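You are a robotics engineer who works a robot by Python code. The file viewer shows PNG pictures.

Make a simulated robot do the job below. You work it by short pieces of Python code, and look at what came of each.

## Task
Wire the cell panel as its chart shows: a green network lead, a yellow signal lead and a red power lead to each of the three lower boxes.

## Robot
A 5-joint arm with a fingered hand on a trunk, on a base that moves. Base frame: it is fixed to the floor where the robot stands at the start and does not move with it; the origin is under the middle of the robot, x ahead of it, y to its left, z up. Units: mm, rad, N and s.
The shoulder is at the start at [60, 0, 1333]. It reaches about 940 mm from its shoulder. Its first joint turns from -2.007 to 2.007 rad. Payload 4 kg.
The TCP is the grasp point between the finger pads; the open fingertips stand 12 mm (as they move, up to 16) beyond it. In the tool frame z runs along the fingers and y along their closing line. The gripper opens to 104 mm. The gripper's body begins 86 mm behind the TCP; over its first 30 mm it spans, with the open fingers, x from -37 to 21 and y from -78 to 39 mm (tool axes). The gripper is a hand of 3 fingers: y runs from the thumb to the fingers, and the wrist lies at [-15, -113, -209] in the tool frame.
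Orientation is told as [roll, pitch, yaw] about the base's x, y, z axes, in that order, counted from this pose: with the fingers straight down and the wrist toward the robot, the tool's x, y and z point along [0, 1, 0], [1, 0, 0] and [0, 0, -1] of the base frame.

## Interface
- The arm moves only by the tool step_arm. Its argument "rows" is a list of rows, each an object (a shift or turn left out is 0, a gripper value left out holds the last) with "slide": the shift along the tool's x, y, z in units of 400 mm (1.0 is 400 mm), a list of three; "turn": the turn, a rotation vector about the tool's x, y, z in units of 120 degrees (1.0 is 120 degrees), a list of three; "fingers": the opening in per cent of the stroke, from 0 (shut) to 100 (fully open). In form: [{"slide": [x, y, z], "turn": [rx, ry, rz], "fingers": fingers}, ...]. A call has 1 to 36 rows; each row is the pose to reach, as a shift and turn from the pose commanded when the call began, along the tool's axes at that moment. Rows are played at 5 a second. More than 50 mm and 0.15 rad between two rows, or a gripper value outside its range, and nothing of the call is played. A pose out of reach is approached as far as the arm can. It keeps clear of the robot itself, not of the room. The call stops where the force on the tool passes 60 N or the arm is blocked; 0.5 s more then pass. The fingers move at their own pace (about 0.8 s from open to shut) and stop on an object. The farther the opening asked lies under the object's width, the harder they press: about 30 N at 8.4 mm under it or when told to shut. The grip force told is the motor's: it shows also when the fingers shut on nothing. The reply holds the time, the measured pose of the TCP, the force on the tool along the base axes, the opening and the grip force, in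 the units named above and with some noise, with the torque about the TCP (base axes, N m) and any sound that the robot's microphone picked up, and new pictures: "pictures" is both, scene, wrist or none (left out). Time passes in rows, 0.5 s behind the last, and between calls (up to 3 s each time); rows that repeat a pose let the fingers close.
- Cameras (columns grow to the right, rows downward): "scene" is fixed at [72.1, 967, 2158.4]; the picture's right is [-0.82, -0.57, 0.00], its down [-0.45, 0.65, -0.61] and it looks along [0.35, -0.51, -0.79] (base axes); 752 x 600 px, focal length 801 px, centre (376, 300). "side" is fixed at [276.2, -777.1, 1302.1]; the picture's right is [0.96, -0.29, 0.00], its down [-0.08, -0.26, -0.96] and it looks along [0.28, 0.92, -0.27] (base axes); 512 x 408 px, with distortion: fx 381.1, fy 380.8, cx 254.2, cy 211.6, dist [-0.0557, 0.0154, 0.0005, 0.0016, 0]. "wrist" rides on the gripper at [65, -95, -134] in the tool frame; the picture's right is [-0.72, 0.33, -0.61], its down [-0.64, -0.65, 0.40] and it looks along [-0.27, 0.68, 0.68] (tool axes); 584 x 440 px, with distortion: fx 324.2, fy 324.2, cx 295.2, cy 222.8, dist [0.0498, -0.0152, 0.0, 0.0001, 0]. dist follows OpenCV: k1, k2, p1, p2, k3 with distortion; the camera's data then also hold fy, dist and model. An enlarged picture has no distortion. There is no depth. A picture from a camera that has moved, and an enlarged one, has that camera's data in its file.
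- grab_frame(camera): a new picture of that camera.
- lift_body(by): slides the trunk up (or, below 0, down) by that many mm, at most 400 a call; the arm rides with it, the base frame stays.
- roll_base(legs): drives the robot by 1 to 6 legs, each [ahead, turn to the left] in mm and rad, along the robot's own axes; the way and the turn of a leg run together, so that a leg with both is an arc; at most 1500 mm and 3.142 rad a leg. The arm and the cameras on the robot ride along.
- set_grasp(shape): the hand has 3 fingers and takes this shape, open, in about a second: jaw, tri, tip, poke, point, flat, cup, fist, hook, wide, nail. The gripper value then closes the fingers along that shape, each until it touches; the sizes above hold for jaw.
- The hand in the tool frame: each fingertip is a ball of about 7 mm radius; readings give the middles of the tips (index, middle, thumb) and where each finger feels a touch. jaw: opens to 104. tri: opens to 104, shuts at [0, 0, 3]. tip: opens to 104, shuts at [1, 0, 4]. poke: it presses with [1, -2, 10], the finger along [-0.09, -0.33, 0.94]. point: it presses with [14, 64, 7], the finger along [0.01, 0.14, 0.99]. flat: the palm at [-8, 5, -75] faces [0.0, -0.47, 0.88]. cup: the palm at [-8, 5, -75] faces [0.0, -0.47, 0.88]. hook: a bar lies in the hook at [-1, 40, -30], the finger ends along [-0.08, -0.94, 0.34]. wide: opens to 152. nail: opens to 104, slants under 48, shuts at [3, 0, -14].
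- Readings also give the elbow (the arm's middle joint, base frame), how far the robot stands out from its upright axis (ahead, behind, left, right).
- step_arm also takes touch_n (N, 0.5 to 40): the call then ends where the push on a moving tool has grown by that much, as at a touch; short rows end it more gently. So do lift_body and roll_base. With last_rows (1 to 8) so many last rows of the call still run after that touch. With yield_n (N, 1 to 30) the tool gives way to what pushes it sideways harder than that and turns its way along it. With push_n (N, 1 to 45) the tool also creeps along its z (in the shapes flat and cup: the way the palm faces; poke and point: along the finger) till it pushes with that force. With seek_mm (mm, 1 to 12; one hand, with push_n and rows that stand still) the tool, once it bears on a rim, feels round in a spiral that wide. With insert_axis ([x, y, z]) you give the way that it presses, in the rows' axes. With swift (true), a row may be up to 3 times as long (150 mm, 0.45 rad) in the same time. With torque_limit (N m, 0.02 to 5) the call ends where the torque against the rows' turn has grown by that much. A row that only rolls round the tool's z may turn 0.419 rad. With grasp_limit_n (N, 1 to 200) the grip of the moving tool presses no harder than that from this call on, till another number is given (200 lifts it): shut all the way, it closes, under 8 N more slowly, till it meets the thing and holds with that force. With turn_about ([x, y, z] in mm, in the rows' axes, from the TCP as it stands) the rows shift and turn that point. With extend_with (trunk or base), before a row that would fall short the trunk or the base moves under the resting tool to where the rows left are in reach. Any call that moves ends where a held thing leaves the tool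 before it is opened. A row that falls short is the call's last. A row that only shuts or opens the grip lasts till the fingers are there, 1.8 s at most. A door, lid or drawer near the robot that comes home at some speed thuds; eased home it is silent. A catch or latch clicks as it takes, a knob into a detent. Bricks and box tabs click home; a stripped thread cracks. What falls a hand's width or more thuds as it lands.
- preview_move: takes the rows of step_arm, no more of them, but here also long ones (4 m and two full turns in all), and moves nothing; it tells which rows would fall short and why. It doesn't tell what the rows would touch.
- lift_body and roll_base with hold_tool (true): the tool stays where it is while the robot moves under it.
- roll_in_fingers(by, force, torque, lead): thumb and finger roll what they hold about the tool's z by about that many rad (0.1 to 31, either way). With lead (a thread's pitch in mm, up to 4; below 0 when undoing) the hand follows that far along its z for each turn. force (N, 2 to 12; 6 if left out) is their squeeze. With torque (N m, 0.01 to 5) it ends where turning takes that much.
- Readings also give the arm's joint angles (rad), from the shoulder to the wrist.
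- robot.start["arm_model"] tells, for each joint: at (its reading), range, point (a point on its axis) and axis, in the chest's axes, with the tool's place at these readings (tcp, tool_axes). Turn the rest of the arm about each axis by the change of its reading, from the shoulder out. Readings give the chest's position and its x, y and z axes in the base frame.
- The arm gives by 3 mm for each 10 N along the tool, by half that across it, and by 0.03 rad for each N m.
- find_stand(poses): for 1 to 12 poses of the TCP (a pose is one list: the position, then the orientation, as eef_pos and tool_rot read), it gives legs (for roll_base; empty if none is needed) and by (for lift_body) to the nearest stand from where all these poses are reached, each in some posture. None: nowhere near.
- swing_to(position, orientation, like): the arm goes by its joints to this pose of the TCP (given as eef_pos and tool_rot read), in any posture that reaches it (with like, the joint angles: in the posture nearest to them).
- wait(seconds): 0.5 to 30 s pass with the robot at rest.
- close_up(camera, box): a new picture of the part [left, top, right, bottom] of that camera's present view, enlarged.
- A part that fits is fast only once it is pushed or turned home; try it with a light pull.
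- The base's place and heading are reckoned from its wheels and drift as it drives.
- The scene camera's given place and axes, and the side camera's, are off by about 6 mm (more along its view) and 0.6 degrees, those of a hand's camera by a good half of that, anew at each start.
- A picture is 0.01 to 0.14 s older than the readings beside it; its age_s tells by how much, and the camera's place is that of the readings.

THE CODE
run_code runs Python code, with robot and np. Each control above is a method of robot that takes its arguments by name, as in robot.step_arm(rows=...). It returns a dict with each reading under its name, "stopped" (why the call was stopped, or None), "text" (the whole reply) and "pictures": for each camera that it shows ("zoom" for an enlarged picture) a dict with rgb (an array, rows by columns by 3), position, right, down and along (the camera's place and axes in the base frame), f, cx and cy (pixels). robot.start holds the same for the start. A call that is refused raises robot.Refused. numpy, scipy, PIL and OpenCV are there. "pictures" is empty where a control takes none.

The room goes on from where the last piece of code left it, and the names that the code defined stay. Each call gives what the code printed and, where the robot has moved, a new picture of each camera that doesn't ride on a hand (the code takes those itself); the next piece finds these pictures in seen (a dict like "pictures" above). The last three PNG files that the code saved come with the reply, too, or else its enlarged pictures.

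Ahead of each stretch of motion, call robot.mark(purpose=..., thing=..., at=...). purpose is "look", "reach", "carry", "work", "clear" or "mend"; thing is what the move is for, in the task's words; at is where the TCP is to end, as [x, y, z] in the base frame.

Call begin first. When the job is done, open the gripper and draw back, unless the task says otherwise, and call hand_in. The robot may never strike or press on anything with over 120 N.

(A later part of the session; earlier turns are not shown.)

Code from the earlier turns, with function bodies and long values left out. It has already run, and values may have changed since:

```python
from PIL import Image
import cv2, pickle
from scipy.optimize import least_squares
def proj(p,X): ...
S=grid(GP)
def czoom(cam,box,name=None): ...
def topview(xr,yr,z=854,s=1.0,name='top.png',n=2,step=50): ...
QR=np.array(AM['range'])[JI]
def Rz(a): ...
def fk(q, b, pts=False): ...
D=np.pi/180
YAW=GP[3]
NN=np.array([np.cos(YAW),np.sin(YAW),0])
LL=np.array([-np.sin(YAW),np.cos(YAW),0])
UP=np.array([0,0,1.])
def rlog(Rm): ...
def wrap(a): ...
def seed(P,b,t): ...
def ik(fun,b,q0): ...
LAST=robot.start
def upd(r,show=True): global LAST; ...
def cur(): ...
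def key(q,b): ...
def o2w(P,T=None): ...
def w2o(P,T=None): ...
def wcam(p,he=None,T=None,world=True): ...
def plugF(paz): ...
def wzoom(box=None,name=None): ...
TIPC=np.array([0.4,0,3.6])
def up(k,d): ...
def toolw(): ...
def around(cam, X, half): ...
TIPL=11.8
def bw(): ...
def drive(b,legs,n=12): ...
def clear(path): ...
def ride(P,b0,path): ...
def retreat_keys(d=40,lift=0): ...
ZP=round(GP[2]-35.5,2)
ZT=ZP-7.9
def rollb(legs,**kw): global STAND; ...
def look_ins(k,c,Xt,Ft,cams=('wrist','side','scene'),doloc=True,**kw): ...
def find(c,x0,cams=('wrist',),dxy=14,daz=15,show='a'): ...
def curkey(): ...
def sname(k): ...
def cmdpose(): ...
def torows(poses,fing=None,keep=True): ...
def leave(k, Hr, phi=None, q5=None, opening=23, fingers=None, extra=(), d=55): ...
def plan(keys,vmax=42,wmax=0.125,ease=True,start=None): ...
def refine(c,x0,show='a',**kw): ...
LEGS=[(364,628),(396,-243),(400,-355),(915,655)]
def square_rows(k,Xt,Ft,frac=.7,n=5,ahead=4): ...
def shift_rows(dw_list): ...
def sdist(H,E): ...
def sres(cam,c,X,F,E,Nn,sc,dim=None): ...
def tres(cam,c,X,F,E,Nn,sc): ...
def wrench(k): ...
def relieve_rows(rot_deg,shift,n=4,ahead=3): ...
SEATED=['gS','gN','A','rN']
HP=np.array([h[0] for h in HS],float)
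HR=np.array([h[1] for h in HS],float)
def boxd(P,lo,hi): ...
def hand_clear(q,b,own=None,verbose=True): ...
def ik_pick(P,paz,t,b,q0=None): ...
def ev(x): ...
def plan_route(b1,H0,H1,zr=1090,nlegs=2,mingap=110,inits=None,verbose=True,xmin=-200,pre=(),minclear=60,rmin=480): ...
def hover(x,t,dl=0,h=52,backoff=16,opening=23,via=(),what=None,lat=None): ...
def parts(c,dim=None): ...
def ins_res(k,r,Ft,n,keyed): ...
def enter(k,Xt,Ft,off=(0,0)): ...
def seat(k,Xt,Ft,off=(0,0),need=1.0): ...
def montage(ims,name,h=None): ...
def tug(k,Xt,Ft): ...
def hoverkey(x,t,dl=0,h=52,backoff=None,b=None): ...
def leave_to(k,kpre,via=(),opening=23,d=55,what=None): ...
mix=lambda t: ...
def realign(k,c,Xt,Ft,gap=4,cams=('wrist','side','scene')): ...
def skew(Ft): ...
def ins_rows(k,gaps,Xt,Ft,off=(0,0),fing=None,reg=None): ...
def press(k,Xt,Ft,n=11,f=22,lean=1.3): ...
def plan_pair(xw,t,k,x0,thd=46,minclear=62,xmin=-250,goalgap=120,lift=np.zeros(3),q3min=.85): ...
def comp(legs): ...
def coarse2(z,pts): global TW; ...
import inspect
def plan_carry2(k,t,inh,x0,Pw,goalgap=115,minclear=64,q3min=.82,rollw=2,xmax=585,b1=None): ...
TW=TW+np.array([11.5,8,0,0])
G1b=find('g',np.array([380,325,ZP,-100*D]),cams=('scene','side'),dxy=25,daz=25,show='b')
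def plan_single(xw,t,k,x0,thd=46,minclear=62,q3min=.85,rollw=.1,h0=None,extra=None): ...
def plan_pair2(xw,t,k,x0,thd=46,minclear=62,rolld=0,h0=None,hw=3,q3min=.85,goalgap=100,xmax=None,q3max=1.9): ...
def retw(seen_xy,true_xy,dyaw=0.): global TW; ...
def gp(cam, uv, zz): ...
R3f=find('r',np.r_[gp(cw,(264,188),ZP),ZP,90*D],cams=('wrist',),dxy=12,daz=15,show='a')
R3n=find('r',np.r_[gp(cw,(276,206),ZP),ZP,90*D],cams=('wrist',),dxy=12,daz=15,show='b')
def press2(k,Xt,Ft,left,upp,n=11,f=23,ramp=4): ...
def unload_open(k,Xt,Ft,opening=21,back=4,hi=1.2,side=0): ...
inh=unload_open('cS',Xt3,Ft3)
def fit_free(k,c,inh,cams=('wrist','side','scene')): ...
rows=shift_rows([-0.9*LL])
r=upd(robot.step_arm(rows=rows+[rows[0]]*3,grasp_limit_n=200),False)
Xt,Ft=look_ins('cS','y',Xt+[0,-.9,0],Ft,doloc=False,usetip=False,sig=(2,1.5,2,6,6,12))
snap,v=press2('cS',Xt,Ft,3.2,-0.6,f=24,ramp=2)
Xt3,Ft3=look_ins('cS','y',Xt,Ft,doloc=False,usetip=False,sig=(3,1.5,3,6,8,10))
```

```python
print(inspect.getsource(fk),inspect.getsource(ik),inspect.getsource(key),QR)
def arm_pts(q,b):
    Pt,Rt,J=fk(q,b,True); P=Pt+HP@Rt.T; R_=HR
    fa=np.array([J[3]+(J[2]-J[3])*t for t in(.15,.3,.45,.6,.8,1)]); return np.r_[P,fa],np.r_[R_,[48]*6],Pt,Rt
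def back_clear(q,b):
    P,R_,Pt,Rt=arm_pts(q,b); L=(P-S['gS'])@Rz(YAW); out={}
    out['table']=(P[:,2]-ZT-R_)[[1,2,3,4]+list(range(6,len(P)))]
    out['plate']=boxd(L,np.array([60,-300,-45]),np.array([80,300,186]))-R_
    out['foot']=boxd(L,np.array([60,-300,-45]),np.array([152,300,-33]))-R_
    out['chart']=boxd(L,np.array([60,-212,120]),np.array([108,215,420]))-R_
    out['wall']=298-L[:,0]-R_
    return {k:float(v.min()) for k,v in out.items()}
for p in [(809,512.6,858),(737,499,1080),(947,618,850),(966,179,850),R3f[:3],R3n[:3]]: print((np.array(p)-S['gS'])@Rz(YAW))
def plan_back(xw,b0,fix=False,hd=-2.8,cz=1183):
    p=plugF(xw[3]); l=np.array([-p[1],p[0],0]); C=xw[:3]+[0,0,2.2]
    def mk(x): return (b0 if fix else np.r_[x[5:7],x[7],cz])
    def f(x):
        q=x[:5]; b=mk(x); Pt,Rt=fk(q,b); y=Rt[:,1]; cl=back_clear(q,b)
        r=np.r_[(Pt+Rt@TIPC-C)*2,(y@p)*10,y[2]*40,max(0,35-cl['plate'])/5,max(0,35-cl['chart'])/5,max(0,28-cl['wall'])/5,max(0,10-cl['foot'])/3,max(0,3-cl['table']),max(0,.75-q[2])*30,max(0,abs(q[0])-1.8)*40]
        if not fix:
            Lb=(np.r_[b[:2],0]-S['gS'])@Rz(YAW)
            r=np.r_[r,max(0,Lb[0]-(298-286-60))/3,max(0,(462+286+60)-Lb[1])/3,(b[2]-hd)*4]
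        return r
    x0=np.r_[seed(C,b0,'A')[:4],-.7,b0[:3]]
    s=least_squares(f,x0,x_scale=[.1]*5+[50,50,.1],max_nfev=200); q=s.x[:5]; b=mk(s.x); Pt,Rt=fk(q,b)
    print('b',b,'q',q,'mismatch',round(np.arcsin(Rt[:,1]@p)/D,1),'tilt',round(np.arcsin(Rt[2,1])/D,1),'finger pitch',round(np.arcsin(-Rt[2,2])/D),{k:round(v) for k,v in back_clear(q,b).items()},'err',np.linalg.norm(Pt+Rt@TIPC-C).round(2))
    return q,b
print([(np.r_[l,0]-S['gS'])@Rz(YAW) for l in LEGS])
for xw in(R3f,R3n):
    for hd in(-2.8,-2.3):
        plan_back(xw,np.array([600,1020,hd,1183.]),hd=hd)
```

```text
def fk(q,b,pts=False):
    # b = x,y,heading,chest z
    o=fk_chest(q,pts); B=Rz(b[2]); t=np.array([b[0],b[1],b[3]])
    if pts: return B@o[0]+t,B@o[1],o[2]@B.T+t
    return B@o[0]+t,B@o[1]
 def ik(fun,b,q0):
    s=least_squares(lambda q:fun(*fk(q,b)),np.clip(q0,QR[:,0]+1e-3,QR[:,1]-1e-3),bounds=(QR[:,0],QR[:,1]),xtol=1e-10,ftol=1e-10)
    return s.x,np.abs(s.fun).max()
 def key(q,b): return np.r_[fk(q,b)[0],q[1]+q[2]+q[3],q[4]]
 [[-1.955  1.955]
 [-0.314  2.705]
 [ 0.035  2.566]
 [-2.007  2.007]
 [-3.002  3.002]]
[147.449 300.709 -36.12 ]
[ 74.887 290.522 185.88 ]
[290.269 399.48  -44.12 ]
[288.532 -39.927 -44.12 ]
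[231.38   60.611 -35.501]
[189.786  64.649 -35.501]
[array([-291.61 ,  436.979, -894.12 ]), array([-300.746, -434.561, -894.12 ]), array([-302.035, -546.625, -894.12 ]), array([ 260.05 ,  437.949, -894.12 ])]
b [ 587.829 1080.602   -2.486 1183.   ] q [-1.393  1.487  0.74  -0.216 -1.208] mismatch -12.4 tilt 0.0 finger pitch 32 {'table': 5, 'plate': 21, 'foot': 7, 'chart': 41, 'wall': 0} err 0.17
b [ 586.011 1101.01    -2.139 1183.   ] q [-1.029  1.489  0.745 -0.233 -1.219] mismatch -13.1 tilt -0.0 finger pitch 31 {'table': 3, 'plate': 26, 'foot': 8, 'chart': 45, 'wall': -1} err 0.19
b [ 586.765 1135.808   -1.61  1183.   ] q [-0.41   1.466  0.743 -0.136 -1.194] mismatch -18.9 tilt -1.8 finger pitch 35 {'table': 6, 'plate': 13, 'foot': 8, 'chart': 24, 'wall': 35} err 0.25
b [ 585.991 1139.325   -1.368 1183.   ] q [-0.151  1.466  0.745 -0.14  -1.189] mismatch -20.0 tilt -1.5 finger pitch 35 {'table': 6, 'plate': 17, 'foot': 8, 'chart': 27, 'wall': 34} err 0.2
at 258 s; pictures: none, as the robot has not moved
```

```python
def plan_back(xw,b0,fix=False,hd=-2.8,cz=1183,mw=4,hw=12,m=40,q0=None):
    p=plugF(xw[3]); l=np.array([-p[1],p[0],0]); C=xw[:3]+[0,0,2.2]
    def mk(x): return (b0 if fix else np.r_[x[5:7],x[7],cz])
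    def f(x):
        q=x[:5]; b=mk(x); Pt,Rt=fk(q,b); y=Rt[:,1]; cl=back_clear(q,b)
        r=np.r_[(Pt+Rt@TIPC-C)*5,(y@p)*mw,y[2]*30,max(0,m-cl['plate'])/5,max(0,m-cl['chart'])/5,max(0,30-cl['wall'])/5,max(0,8-cl['foot'])/3,max(0,4-cl['table']),max(0,.7-q[2])*30,max(0,abs(q[0])-1.8)*40]
        if not fix:
            Lb=(np.r_[b[:2],0]-S['gS'])@Rz(YAW)
            r=np.r_[r,max(0,Lb[0]-(298-286-60))/3,max(0,(462+286+60)-Lb[1])/3,(b[2]-hd)*hw]
        return r
    x0=np.r_[seed(C,b0,'A')[:4],-.7,b0[:3]] if q0 is None else np.r_[q0,b0[:3]]
    s=least_squares(f,x0,x_scale=[.1]*5+[50,50,.1],max_nfev=400); q=s.x[:5]; b=mk(s.x); Pt,Rt=fk(q,b)
    print('b',b,'q',q,'mismatch',round(np.arcsin(Rt[:,1]@p)/D,1),'tilt',round(np.arcsin(Rt[2,1])/D,1),'pitch',round(np.arcsin(-Rt[2,2])/D),{k:round(v) for k,v in back_clear(q,b).items()},'err',np.linalg.norm(Pt+Rt@TIPC-C).round(2))
    return q,b
for xw in(R3f,R3n):
    for hd in(-2.8,-2.2,-1.0,-0.3):
        plan_back(xw,np.array([580,1020,hd,1183.]),hd=hd)
c=czoom('scene',[150,40,420,330]); Image.fromarray(c['rgb']).save('a.png')
c=czoom('side',[300,90,460,330]); Image.fromarray(c['rgb']).save('b.png')
```

```text
b [ 589.255 1068.456   -2.768 1183.   ] q [-1.681  1.516  0.684 -0.196 -1.209] mismatch -12.0 tilt 0.2 pitch 32 {'table': 4, 'plate': 20, 'foot': 6, 'chart': 40, 'wall': 1} err 0.03
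b [ 592.176 1032.915   -2.045 1183.   ] q [-0.925  1.349  0.759  0.357 -0.417] mismatch -43.3 tilt -0.7 pitch 75 {'table': 13, 'plate': 29, 'foot': 60, 'chart': 11, 'wall': 9} err 0.04
b [ 590.484 1030.334   -0.941 1183.   ] q [ 0.258  1.254  0.953  0.263 -0.313] mismatch -52.5 tilt 0.1 pitch 79 {'table': 13, 'plate': 46, 'foot': 62, 'chart': 20, 'wall': 16} err 0.0
b [ 590.911 1009.618   -0.299 1183.   ] q [ 0.932  1.253  0.96   0.245 -0.328] mismatch -53.7 tilt 0.6 pitch 78 {'table': 13, 'plate': 51, 'foot': 63, 'chart': 25, 'wall': 15} err 0.01
b [ 591.818 1090.693   -2.697 1183.   ] q [-1.555  1.499  0.685 -0.122 -1.26 ] mismatch -13.9 tilt -3.9 pitch 33 {'table': 5, 'plate': 0, 'foot': 4, 'chart': 19, 'wall': 38} err 0.07
b [ 588.903 1128.831   -2.009 1183.   ] q [-0.834  1.496  0.689 -0.12  -1.242] mismatch -16.2 tilt -3.3 pitch 33 {'table': 5, 'plate': 7, 'foot': 4, 'chart': 23, 'wall': 36} err 0.06
b [ 585.768 1142.13    -0.917 1183.   ] q [ 0.333  1.495  0.695 -0.138 -1.198] mismatch -21.6 tilt -1.2 pitch 34 {'table': 6, 'plate': 24, 'foot': 7, 'chart': 35, 'wall': 33} err 0.03
b [ 585.748 1117.931   -0.285 1183.   ] q [ 0.991  1.497  0.698 -0.153 -1.197] mismatch -23.2 tilt -0.8 pitch 34 {'table': 6, 'plate': 30, 'foot': 8, 'chart': 40, 'wall': 31} err 0.01
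at 258 s; pictures: a.png, b.png
```

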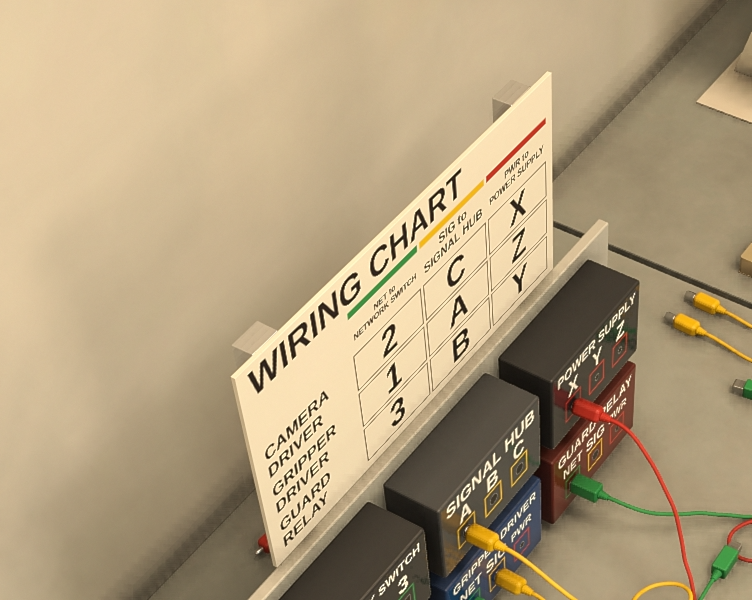

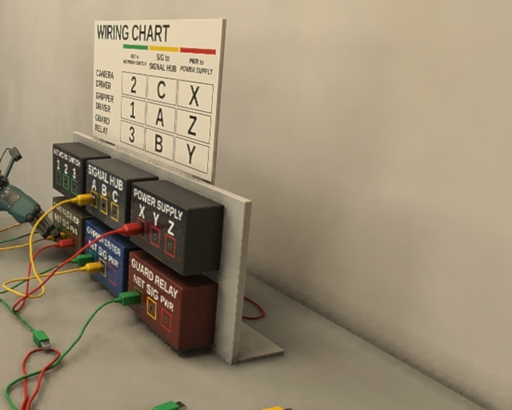

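```python
def back_clear(q,b):
    P,R_,Pt,Rt=arm_pts(q,b); L=(P-S['gS'])@Rz(YAW); out={}
    out['table']=(P[:,2]-ZT-R_)[[3,4]+list(range(7,len(P)))]
    out['plate']=boxd(L,np.array([0,-300,-45]),np.array([79,301,186]))-R_
    out['foot']=boxd(L,np.array([60,-300,-45]),np.array([150,302,-34]))-R_
    out['chart']=np.minimum(boxd(L,np.array([60,-212,186]),np.array([84,215,420])),boxd(L,np.array([76,-195,-45]),np.array([108,195,420])))-R_
    out['wall']=293-L[:,0]-R_
    return {k:(round(float(v.min())),int(v.argmin())) for k,v in out.items()}
def back_q(xw,b,pitch,tilt=0,q0=None,dP=np.zeros(3)):
    C=xw[:3]+[0,0,2.2]+dP
    q,e=ik(lambda p,r:np.r_[p+r@TIPC-C,100*(r[2,1]-np.sin(tilt*D)),100*(r[2,2]+np.sin(pitch*D))],b,np.r_[seed(C,b,'A')[:4],-.9] if q0 is None else q0)
    return q,e,np.arcsin(fk(q,b)[1][:,1]@plugF(xw[3]))/D
for Ly in(815,860,900):
    b=np.r_[(S['gS']+Rz(YAW)@np.array([293-286-48,Ly,0]))[:2],0.0,1183]
    print(b)
    for pitch in(36,42,48,54,60):
        for tilt in(0,-6):
            q,e,mm=back_q(R3n,b,pitch,tilt); print('  ',pitch,tilt,q.round(2),round(e,1),'mismatch',round(mm),back_clear(q,b))
```

```text
[ 596.493 1017.426    0.    1183.   ]
   36 0 [ 1.26  1.22  1.29 -0.46 -1.16] 0.0 mismatch -23 {'table': (16, 15), 'plate': (27, 24), 'foot': (13, 20), 'chart': (37, 18), 'wall': (27, 9)}
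   36 -6 [ 1.26  1.21  1.27 -0.35 -1.25] 0.0 mismatch -21 {'table': (15, 2), 'plate': (28, 24), 'foot': (20, 0), 'chart': (40, 18), 'wall': (26, 15)}
   42 0 [ 1.27  1.21  1.26 -0.33 -1.07] 0.0 mismatch -26 {'table': (21, 2), 'plate': (25, 24), 'foot': (20, 1), 'chart': (36, 18), 'wall': (28, 9)}
   42 -6 [ 1.26  1.21  1.21 -0.21 -1.16] 0.0 mismatch -23 {'table': (18, 2), 'plate': (29, 24), 'foot': (20, 0), 'chart': (36, 19), 'wall': (26, 9)}
   48 0 [ 1.27  1.21  1.21 -0.21 -0.98] 0.0 mismatch -29 {'table': (24, 2), 'plate': (26, 24), 'foot': (20, 0), 'chart': (31, 19), 'wall': (28, 9)}
   48 -6 [ 1.27  1.21  1.15 -0.07 -1.07] 0.0 mismatch -26 {'table': (21, 2), 'plate': (31, 24), 'foot': (20, 0), 'chart': (30, 19), 'wall': (26, 9)}
   54 0 [ 1.27  1.21  1.15 -0.08 -0.88] 0.0 mismatch -33 {'table': (27, 2), 'plate': (27, 24), 'foot': (21, 0), 'chart': (25, 19), 'wall': (30, 9)}
   54 -6 [ 1.27  1.23  1.07  0.06 -0.96] 0.0 mismatch -29 {'table': (24, 2), 'plate': (34, 24), 'foot': (21, 0), 'chart': (27, 19), 'wall': (27, 9)}
   60 0 [ 1.28  1.23  1.08  0.03 -0.76] 0.0 mismatch -38 {'table': (29, 2), 'plate': (30, 24), 'foot': (22, 0), 'chart': (21, 19), 'wall': (33, 9)}
   60 -6 [ 1.28  1.26  0.97  0.2  -0.84] 0.0 mismatch -34 {'table': (26, 2), 'plate': (36, 24), 'foot': (21, 0), 'chart': (23, 23), 'wall': (29, 9)}
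[ 594.37  1062.375    0.    1183.   ]
   36 0 [ 1.28  1.34  1.03 -0.31 -1.16] 0.0 mismatch -24 {'table': (16, 15), 'plate': (32, 23), 'foot': (15, 20), 'chart': (39, 18), 'wall': (27, 9)}
   36 -6 [ 1.27  1.33  0.99 -0.19 -1.25] 0.0 mismatch -21 {'table': (15, 2), 'plate': (33, 24), 'foot': (20, 0), 'chart': (42, 18), 'wall': (25, 15)}
   42 0 [ 1.28  1.33  0.98 -0.18 -1.07] 0.0 mismatch -27 {'table': (21, 2), 'plate': (29, 24), 'foot': (20, 0), 'chart': (38, 18), 'wall': (27, 9)}
   42 -6 [ 1.28  1.34  0.92 -0.05 -1.16] 0.0 mismatch -24 {'table': (18, 2), 'plate': (30, 24), 'foot': (20, 0), 'chart': (38, 19), 'wall': (25, 15)}
   48 0 [ 1.28  1.34  0.91 -0.04 -0.98] 0.0 mismatch -30 {'table': (24, 2), 'plate': (26, 24), 'foot': (21, 0), 'chart': (34, 19), 'wall': (28, 9)}
   48 -6 [ 1.28  1.37  0.82  0.1  -1.07] 0.0 mismatch -27 {'table': (21, 2), 'plate': (29, 24), 'foot': (20, 0), 'chart': (33, 19), 'wall': (25, 9)}
   54 0 [ 1.29  1.37  0.82  0.09 -0.88] 0.0 mismatch -34 {'table': (27, 2), 'plate': (25, 24), 'foot': (21, 0), 'chart': (27, 19), 'wall': (30, 9)}
   54 -6 [ 1.28  1.41  0.68  0.26 -0.96] 0.0 mismatch -30 {'table': (24, 2), 'plate': (29, 24), 'foot': (21, 0), 'chart': (29, 19), 'wall': (26, 9)}
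   60 0 [ 1.29  1.4   0.7   0.23 -0.76] 0.0 mismatch -39 {'table': (29, 2), 'plate': (24, 24), 'foot': (22, 0), 'chart': (23, 19), 'wall': (33, 9)}
   60 -6 [ 1.29  1.5   0.48  0.45 -0.84] 0.0 mismatch -35 {'table': (26, 2), 'plate': (28, 24), 'foot': (21, 0), 'chart': (27, 23), 'wall': (29, 9)}
[ 592.483 1102.331    0.    1183.   ]
   36 0 [ 1.29  1.49  0.69 -0.13 -1.16] 0.0 mismatch -25 {'table': (16, 15), 'plate': (34, 23), 'foot': (16, 20), 'chart': (40, 18), 'wall': (26, 9)}
   36 -6 [ 1.29  1.51  0.62  0.   -1.25] 0.0 mismatch -22 {'table': (15, 2), 'plate': (37, 23), 'foot': (20, 0), 'chart': (43, 18), 'wall': (24, 15)}
   42 0 [ 1.29  1.52  0.59  0.03 -1.07] 0.0 mismatch -27 {'table': (21, 2), 'plate': (34, 23), 'foot': (20, 0), 'chart': (39, 18), 'wall': (27, 9)}
   42 -6 [ 1.29  1.57  0.44  0.2  -1.16] 0.0 mismatch -24 {'table': (18, 2), 'plate': (35, 24), 'foot': (20, 0), 'chart': (40, 19), 'wall': (24, 15)}
   48 0 [ 1.29  1.59  0.4   0.22 -0.98] 0.0 mismatch -31 {'table': (24, 2), 'plate': (31, 24), 'foot': (21, 0), 'chart': (35, 19), 'wall': (28, 9)}
   48 -6 [ 1.29  1.67  0.21  0.36 -1.09] 2.4 mismatch -27 {'table': (21, 2), 'plate': (33, 24), 'foot': (20, 0), 'chart': (37, 19), 'wall': (25, 9)}
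   54 0 [ 1.3   1.67  0.21  0.35 -0.91] 2.4 mismatch -33 {'table': (27, 2), 'plate': (29, 24), 'foot': (21, 0), 'chart': (32, 19), 'wall': (29, 9)}
   54 -6 [ 1.29  1.67  0.21  0.38 -1.03] 6.1 mismatch -29 {'table': (23, 2), 'plate': (32, 24), 'foot': (20, 0), 'chart': (35, 19), 'wall': (27, 9)}
   60 0 [ 1.3   1.67  0.21  0.36 -0.85] 5.6 mismatch -36 {'table': (29, 2), 'plate': (27, 24), 'foot': (21, 0), 'chart': (30, 19), 'wall': (32, 9)}
   60 -6 [ 1.29  1.67  0.21  0.39 -0.98] 9.4 mismatch -31 {'table': (25, 2), 'plate': (30, 24), 'foot': (20, 0), 'chart': (34, 19), 'wall': (28, 9)}
at 258 s; pictures: none, as the robot has not moved
```

```python
b=cur()[3]
def q5axis(q,b):
    R0=fk(q,b)[1]; R1=fk(q+[0,0,0,0,.01],b)[1]; return rlog(R1@R0.T)/.01
q=cur()[2]; a=q5axis(q,b); PHV=curkey()[3]+np.arccos(abs(a[2])); print(a,curkey(),PHV)
Hr=np.array([480,640,1100.])
poses,qs=plan(retreat_keys(55,8)+[np.r_[w2o(Hr),PHV,-0.3]],44,.13); print(len(poses),qs[-1],q5axis(qs[-1],b))
print([hand_clear(q,bw(),own='cS') for q in qs[:8]])
r=leave('cS',Hr,phi=PHV,q5=-0.3,opening=21)
```

```text
[ 0.601 -0.578 -0.552] [634.    426.7   897.4     2.156   0.974] 3.1417813488459383
18 [-1.74   0.446  1.629  1.066 -0.3  ] [ 0.  0. -1.]
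[{'boxes': (22, 0), 'cP': (14, 6), 'cN': (13, 0)}, {}, {}, {}, {}, {}, {}, {}]
t 262.7 stop None P [452.8, 671.8, 1100.1] rot [-0.002, 0.642, -0.293] F [-0.9, 1.1, -0.4] M [-0.02, 0.02, -0.02] w 23.5 gf 0.0
    ["joints allow a turn about the tool's z of: [0.0, 0.0]", 'stops so far: 3']
at 263 s; pictures: scene, side
```

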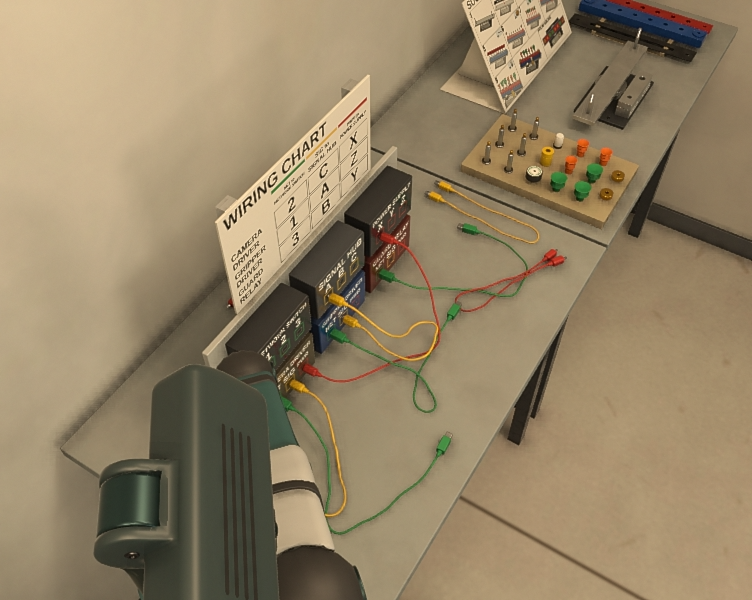

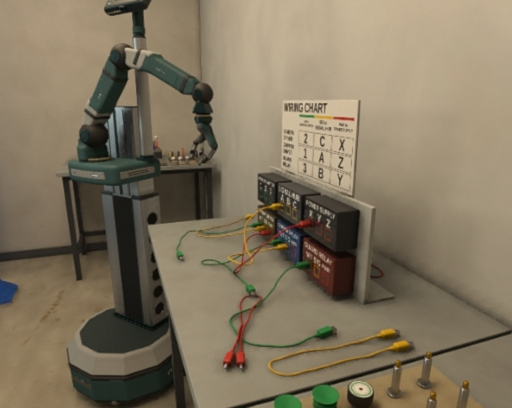

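```python
robot.mark(purpose='reach',thing='red power lead lying behind the panel',at=[float(v) for v in w2o(R3n[:3])])
BT=np.array([592,1045,0.0])
b0=bw(); ch=np.arctan2(BT[1]-b0[1],BT[0]-b0[0]); print(b0,ch)
r=rollb([[0,2*ch-b0[2]]],hold_tool=True); print(toolw()[0],cur()[2])
```

```text
[ 148.493  963.128   -2.395 1183.8  ] 0.1825464701157176
t 285.1 stop None P [453.0, 671.9, 1100.4] rot [0.0, 0.644, -0.287] F [0.1, -0.5, -0.3] M [-0.03, 0.0, 0.0] w 23.5 gf 0.1
    ['stops so far: 3']
planned [ 148.493  963.128    0.365 1183.8  ] got [ 148.393  963.134    0.365 1183.8  ] err [-0.1    0.006 -0.     0.   ]
[ 480.861  640.485 1100.732] [ 1.248  0.367  1.747  1.028 -0.531]
at 285 s; pictures: scene, side
```

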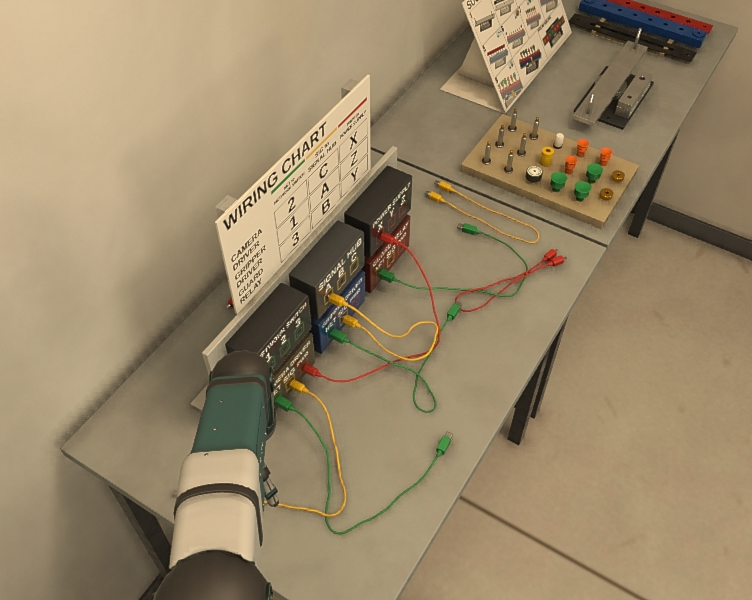

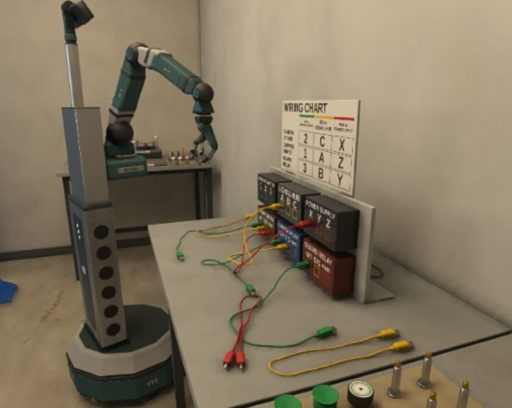

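```python
z=wzoom(); cw=wcam(z)
im=cv2.resize(z['rgb'],None,fx=2,fy=2,interpolation=cv2.INTER_CUBIC)
pts=[S[k] for k in S]+[np.array(p) for p in [(809,512.6,858),(723,504,851),(737,499,1080),(726,501,1080),(666,452,851)]]+[R3n[:3],R3f[:3]]
for p in pts:
    if (p-cw['position'])@cw['along']>30:
        uv=proj(cw,p[None])[0]; cv2.circle(im,(int(uv[0]*2+.5),int(uv[1]*2+.5)),4,(0,255,255),1)
Image.fromarray(im).save('w.png')
topview((300,950),(250,760),s=1.5)
```

```text
at 285 s; pictures: w.png, top.png
```

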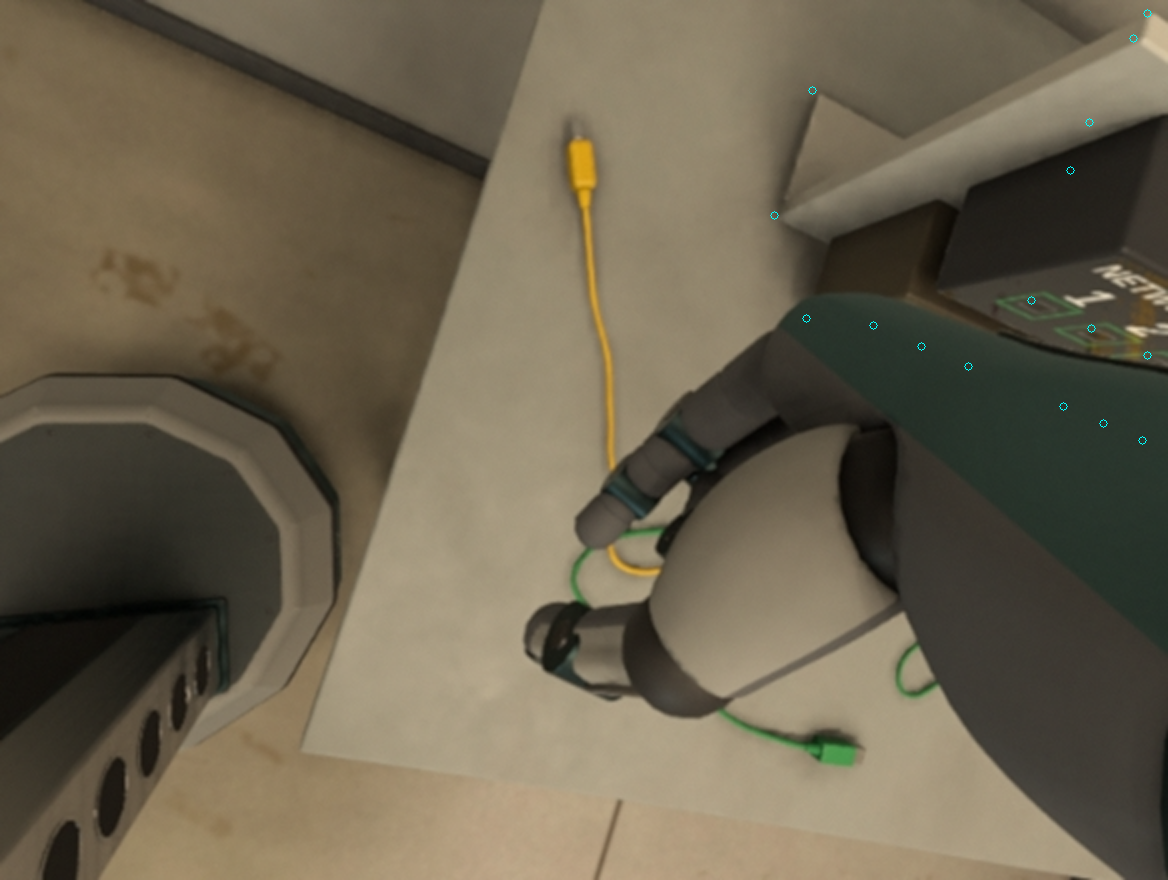

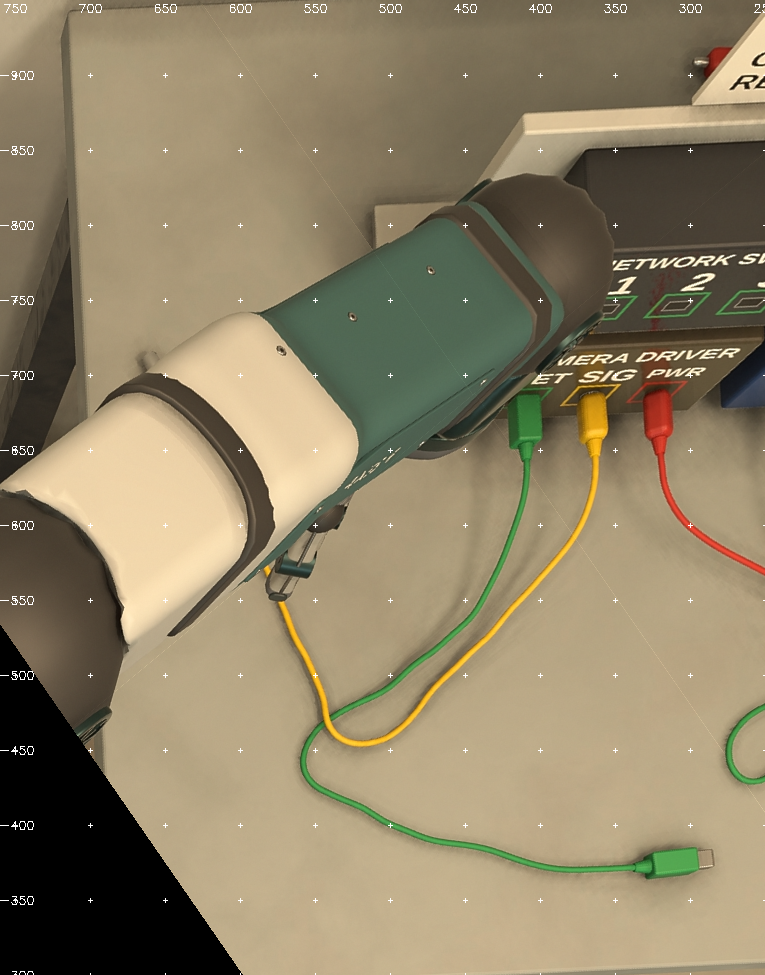

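```python
h=lambda u,v:((u+.5)/2-.5,(v+.5)/2-.5)
coarse2(z,[(np.array([809,512.6,858]),h(818,94)),(np.array([723,504,851]),h(783,217)),(S['1'],h(1040,305)),(S['2'],h(1095,336)),(G1b[:3],h(836,752))])
cw=wcam(z); print(bw())
for uv in[(92,0),(300,98),(484,180)]:
    p=gp(cw,h(*uv),0); print(p,(np.r_[p,0]-S['gS'])@Rz(YAW))
Y1b=find('y',np.r_[gp(cw,h(581,165),ZP),ZP,10*D],cams=('wrist',),dxy=10,daz=20,show=None); print(Y1b/[1,1,1,D])
print('BT',(np.r_[BT[:2],0]-S['gS'])@Rz(YAW))
```

```text
coarse [-1.045  4.313  0.007] 1.9042022327539598
[ 145.629  965.057    0.372 1183.8  ]
[ 930.1 1330.1] [ 306.989 1111.584 -894.12 ]
[ 938.5 1022.5] [ 300.865  803.931 -894.12 ]
[955.  694.9] [ 301.888  475.917 -894.12 ]
y [686.437 651.279 858.621] az 27.6 med 0.08 rms 0.09 [66]
   score 0.92 moved [-0.9 -0.5]
[686.437 651.279 858.621  27.601]
BT [ -44.187  842.756 -894.12 ]
at 285 s; pictures: 1120_zoom.png
```

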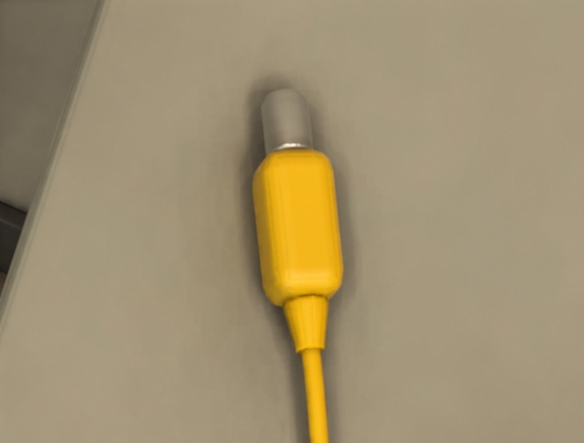

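```python
def arc_to(b0,P):
    d=np.array(P[:2])-b0[:2]; a=wrap(np.arctan2(d[1],d[0])-b0[2]); sg=1
    if abs(a)>np.pi/2: a=wrap(a-np.pi); sg=-1
    return [sg*np.hypot(*d)*(a/np.sin(a) if abs(a)>1e-6 else 1),2*a]
b0=bw(); leg=arc_to(b0,[600,1045]); p=drive(b0,[leg],8); print(leg,p[-1],clear(p))
q=cur()[2]; print([min(v[0] for v in back_clear(q,b).values()) for b in p],ride(toolw()[0],b0,p)[-1])
r=rollb([leg]); print(toolw()[0])
z=wzoom(); cw=wcam(z)
def wmarks(z,extra=(),name='w.png'):
    cw=wcam(z); im=cv2.resize(z['rgb'],None,fx=2,fy=2,interpolation=cv2.INTER_CUBIC)
    for p in [S[k] for k in S]+[np.array(p) for p in [(809,512.6,858),(723,504,851),(737,499,1080),(726,501,1080)]]+[np.array(e[:3]) for e in extra]:
        if (p-cw['position'])@cw['along']>30:
            uv=proj(cw,p[None])[0]
            if abs(uv).max()<3000: cv2.circle(im,(int(uv[0]*2+.5),int(uv[1]*2+.5)),4,(0,255,255),1)
    Image.fromarray(im).save(name)
wmarks(z,[R3n,R3f,Y1b])
```

```text
[np.float64(464.36319242771367), np.float64(-0.39498451277780866)] [ 600.    1045.      -0.023 1183.8  ] 74.69642233338078
[152, 129, 111, 101, 96, 88, 81, 80, 89] [ 785.544  620.487 1100.732]
t 287.9 stop None P [756.7, 669.6, 1100.4] rot [0.002, 0.646, -0.667] F [0.6, 0.3, 0.5] M [0.01, -0.01, -0.03] w 23.5 gf 0.0
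    ['stops so far: 3']
planned [ 600.    1045.      -0.023 1183.8  ] got [ 591.33  1046.539   -0.009 1183.   ] err [-8.67   1.539  0.014 -0.8  ]
[ 783.286  624.644 1100.732]
at 288 s; pictures: scene, side, w.png
```

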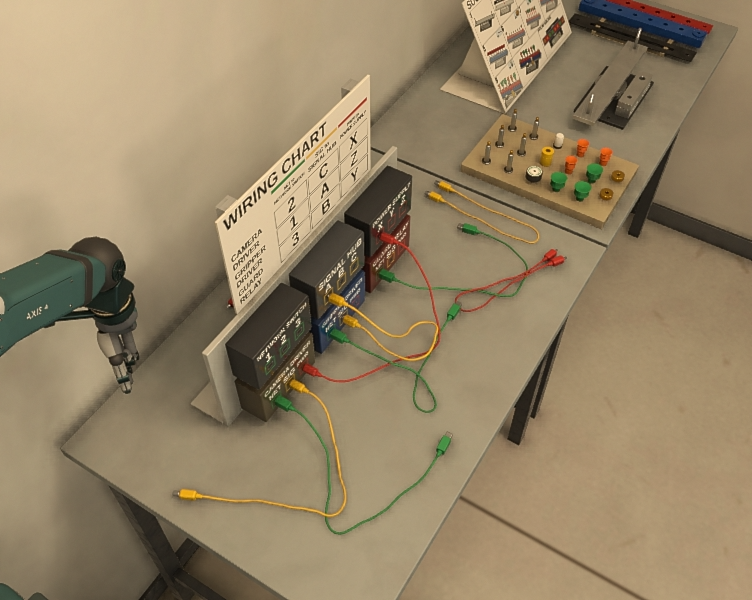

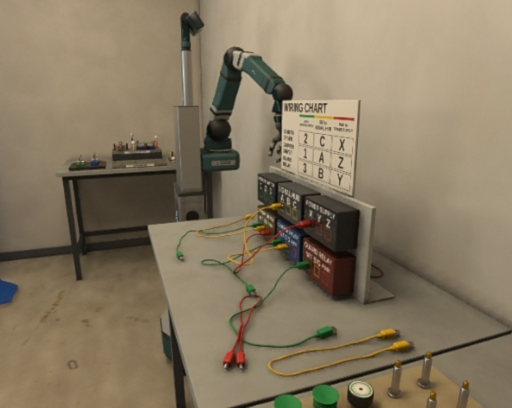

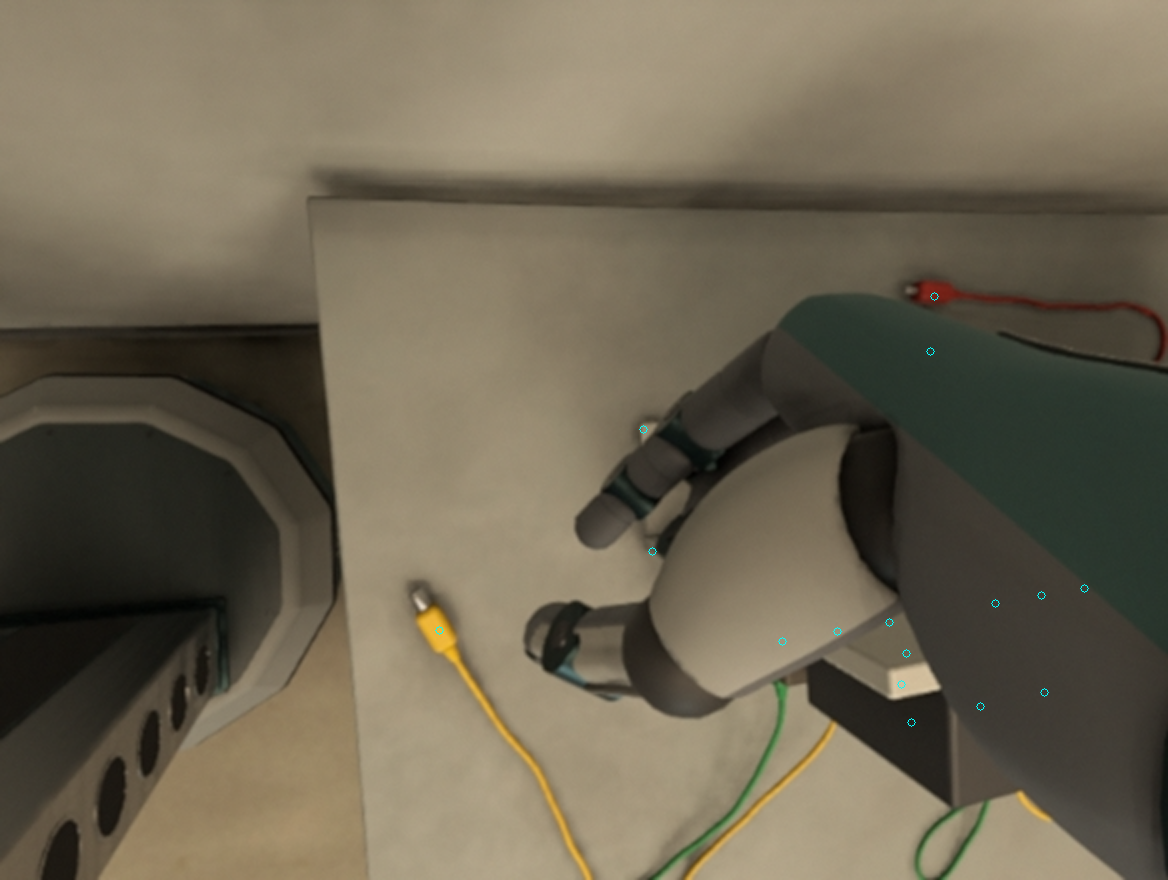

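```python
coarse2(z,[(Y1b[:3],h(437,631)),(R3f[:3],h(935,292)),(np.array([809,512.6,858]),h(643,423))])
def back_key(xw,pitch,dP=np.zeros(3),tilt=0):
    q,e,mm=back_q(xw,bw(),pitch,tilt,dP=np.array(dP,float)); assert e<.2,e; return key(q,cur()[3]),mm
kg,mm=back_key(R3n,42); kh,_=back_key(R3n,42,[2,25,48]); kv,_=back_key(R3n,52,[-5,200,125]); print(kg,mm,kh,kv,curkey())
poses,qs=plan([kv,kh],44,.13); print(len(poses))
for q in qs: print(q.round(2),back_clear(q,bw()))
```

```text
coarse [-1.344 -1.07  -0.005] 1.6249776833259943
[860.151 332.583 863.525   2.135  -1.074] -26.3017403156295 [860.535 357.672 911.525   2.135  -1.074] [842.291 531.394 988.902   2.252  -0.915] [ 756.7    669.6   1100.4      3.142   -0.531]
15
[ 1.24  0.36  1.77  0.97 -0.55] {'table': (240, 5), 'plate': (91, 10), 'foot': (238, 6), 'chart': (137, 19), 'wall': (91, 15)}
[ 1.23  0.34  1.82  0.86 -0.58] {'table': (235, 5), 'plate': (93, 10), 'foot': (229, 5), 'chart': (144, 18), 'wall': (83, 15)}
[ 1.21  0.32  1.87  0.71 -0.62] {'table': (229, 5), 'plate': (96, 10), 'foot': (215, 5), 'chart': (152, 16), 'wall': (75, 9)}
[ 1.2   0.32  1.93  0.55 -0.66] {'table': (223, 5), 'plate': (96, 0), 'foot': (202, 5), 'chart': (150, 10), 'wall': (66, 9)}
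[ 1.19  0.32  1.98  0.39 -0.7 ] {'table': (214, 2), 'plate': (91, 0), 'foot': (188, 5), 'chart': (149, 10), 'wall': (58, 9)}
[ 1.18  0.34  2.03  0.21 -0.75] {'table': (204, 2), 'plate': (87, 0), 'foot': (175, 5), 'chart': (146, 10), 'wall': (50, 9)}
[ 1.17  0.38  2.06  0.04 -0.79] {'table': (192, 2), 'plate': (86, 0), 'foot': (162, 5), 'chart': (141, 5), 'wall': (43, 9)}
[ 1.17  0.45  2.06 -0.15 -0.84] {'table': (177, 2), 'plate': (88, 1), 'foot': (146, 0), 'chart': (128, 0), 'wall': (35, 9)}
[ 1.17  0.56  2.02 -0.31 -0.9 ] {'table': (157, 2), 'plate': (83, 4), 'foot': (127, 0), 'chart': (106, 0), 'wall': (29, 9)}
[ 1.18  0.67  1.92 -0.37 -0.95] {'table': (136, 2), 'plate': (76, 4), 'foot': (109, 0), 'chart': (84, 0), 'wall': (25, 9)}
[ 1.2   0.78  1.79 -0.39 -0.99] {'table': (117, 2), 'plate': (69, 18), 'foot': (92, 0), 'chart': (71, 0), 'wall': (23, 9)}
[ 1.21  0.89  1.65 -0.38 -1.03] {'table': (99, 2), 'plate': (59, 19), 'foot': (77, 0), 'chart': (66, 3), 'wall': (22, 9)}
[ 1.23  1.    1.49 -0.34 -1.06] {'table': (83, 2), 'plate': (49, 19), 'foot': (63, 0), 'chart': (50, 4), 'wall': (22, 9)}
[ 1.24  1.08  1.36 -0.3  -1.07] {'table': (73, 2), 'plate': (38, 23), 'foot': (54, 0), 'chart': (47, 4), 'wall': (24, 9)}
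[ 1.24  1.11  1.29 -0.27 -1.07] {'table': (69, 2), 'plate': (35, 23), 'foot': (50, 0), 'chart': (43, 18), 'wall': (25, 9)}
at 288 s; pictures: none, as the robot has not moved
```

```python
poses,qs=plan([kv,kh],38,.12)
r=upd(robot.step_arm(rows=torows(poses,32,keep=False)))
ra=find('r',R3n,cams=('wrist',),dxy=10,daz=10,show='a'); print(ra/[1,1,1,D])
z=wzoom(); wmarks(z,[R3n,R3f])
```

```text
t 291.6 stop None P [861.8, 358.5, 911.2] rot [-0.833, 0.0, -0.419] F [0.5, 0.2, 0.3] M [-0.04, 0.01, 0.0] w 33.9 gf 0.1
    ["joints allow a turn about the tool's z of: [0.0, 0.0]", 'stops so far: 3']
r [863.251 281.305 858.618] az 88.9 med 0.2 rms 0.45 [62]
   score 0.77 moved [0.8 2.5]
[863.251 281.305 858.618  88.883]
at 292 s; pictures: scene, side, a.png, w.png
```

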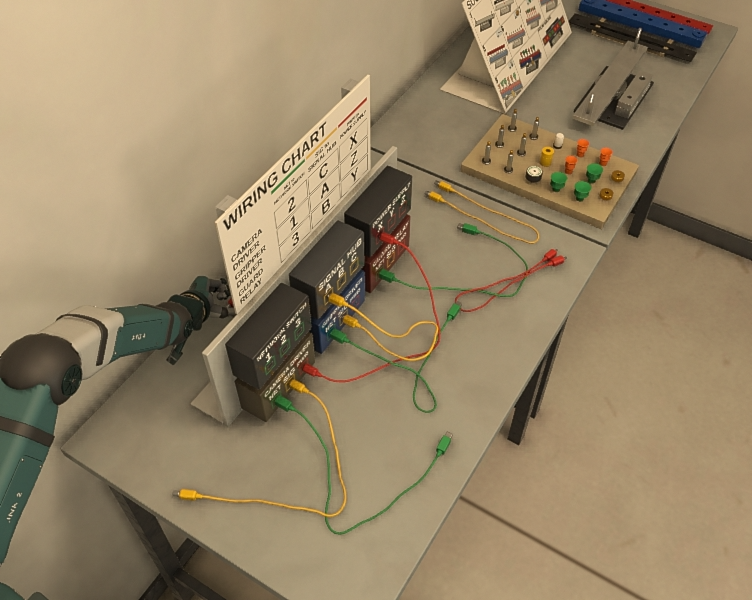

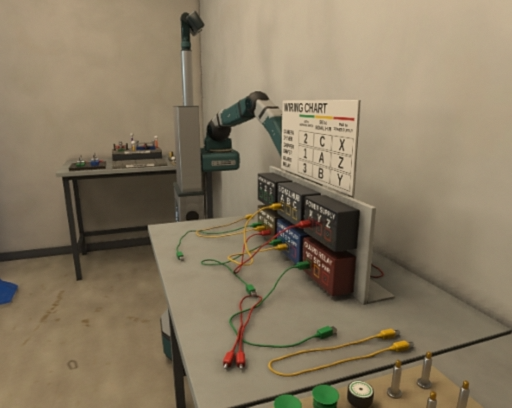

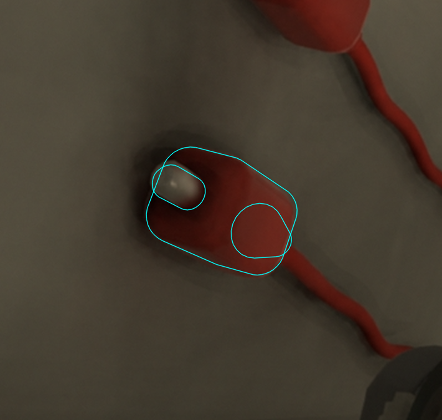

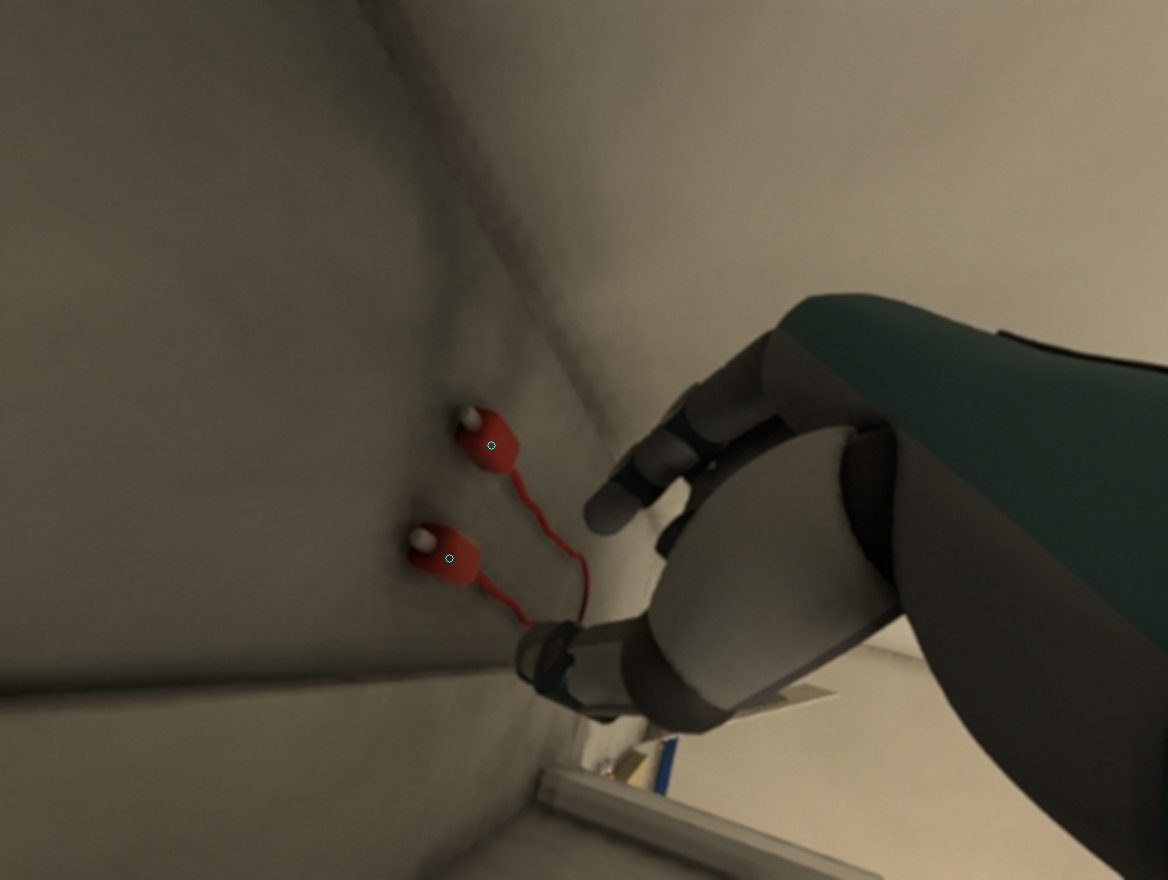

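```python
ra=np.array([863.0,279.5,ZP,88.5*D])
kg,mm=back_key(ra,42,[-1.8,0.8,0.3]); kv,_=back_key(ra,42,[-1,8,17])
poses,qs=plan([kv,kg],24,.11)
r=upd(robot.step_arm(rows=torows(poses,29))); print((cur()[0]-kg[:3]).round(1))
if np.linalg.norm(r['force'])<10 and not r['stopped']:
    r=upd(robot.step_arm(rows=[{'fingers':0.}])); print(r['fingertips'])
Pw,Rw=toolw(); cw=around('wrist',Pw,70); Image.fromarray(cw['rgb']).save('a.png')
```

```text
t 293.1 stop None P [857.9, 333.3, 863.5] rot [-0.837, 0.001, -0.432] F [0.0, 0.1, 1.2] M [-0.01, -0.05, -0.02] w 31.9 gf 0.1
    ['touch: [[2.4, 34.2, -17.5], -, -]', "joints allow a turn about the tool's z of: [0.0, 0.0]", 'stops so far: 3']
[-0.9 -0.7 -0.3]
t 294.7 stop None P [858.9, 332.4, 864.1] rot [-0.837, 0.003, -0.431] F [0.0, -0.7, -0.3] M [0.01, 0.02, 0.01] w 14.5 gf 30.0
    ['mean force: [0.06, -0.07, 0.09]', 'touch: [[0.6, 9.0, 2.7], -, [0.9, -8.7, 1.4]]', "joints allow a turn about the tool's z of: [0.0, 0.0]", 'stops so far: 3']
[[0.7, 11.3, 3.7], [-9.0, -2.7, -52.1], [0.7, -12.6, 1.5]]
at 295 s; pictures: scene, side, a.png
```

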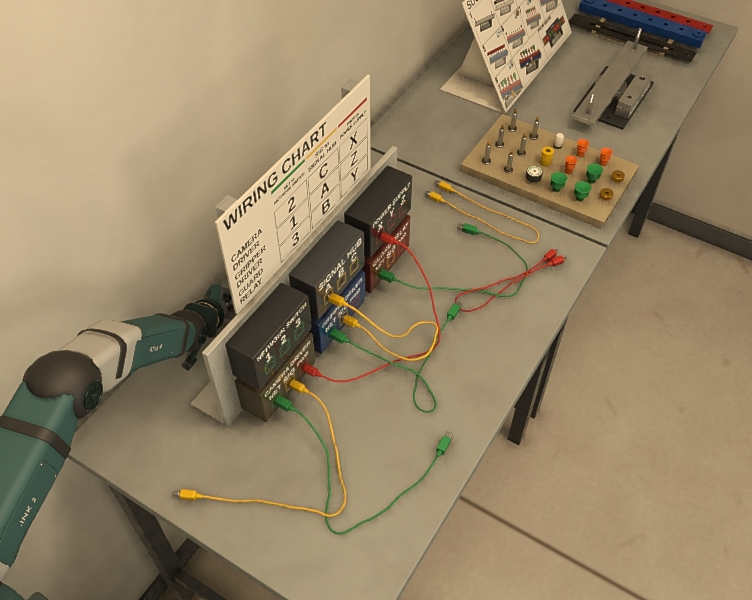

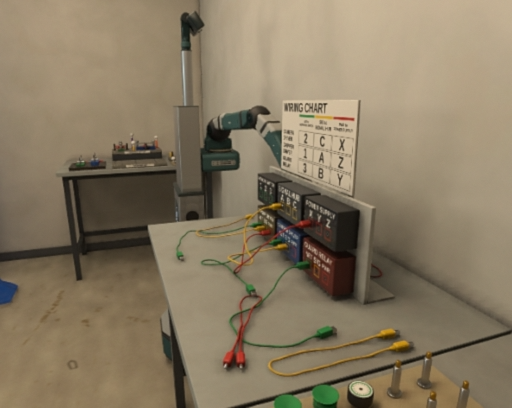

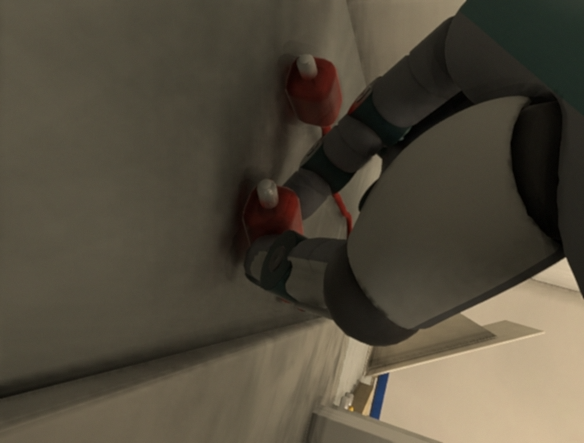

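```python
robot.mark(purpose='carry',thing='red power lead from behind the panel to the front of the table',at=[float(v) for v in w2o(np.array([415,200,ZP]))])
k0=curkey()
k1=up(k0,[0,10,25]); k2,_=back_key(ra,50,[-6,200,135]); k3=np.r_[w2o(np.array([835,600,1130.])),2.75,-0.7]; k4=np.r_[w2o(np.array([825,615,1275.])),PHV,-0.5]
poses,qs=plan([k1,k2,k3,k4],34,.10); print(len(poses),[min(v[0] for v in back_clear(q,bw()).values()) for q in qs],qs[-1])
assert min(min(v[0] for v in back_clear(q,bw()).values()) for q in qs)>18
r=upd(robot.step_arm(rows=torows(poses)))
z=wzoom(); wmarks(z)
```

```text
21 [23, 27, 26, 25, 25, 25, 26, 27, 28, 30, 32, 34, 36, 38, 40, 42, 45, 46, 48, 49, 49] [ 1.165  0.33   1.295  1.517 -0.5  ]
t 299.5 stop None P [798.8, 664.0, 1273.7] rot [0.0, 0.644, -0.617] F [0.1, 0.3, -0.1] M [-0.01, -0.01, 0.04] w 14.0 gf 29.9
    ['touch: [[1.3, 8.3, 3.0], -, [0.5, -9.3, 1.1]]', "joints allow a turn about the tool's z of: [0.0, 0.0]", 'stops so far: 3']
at 300 s; pictures: scene, side, w.png
```

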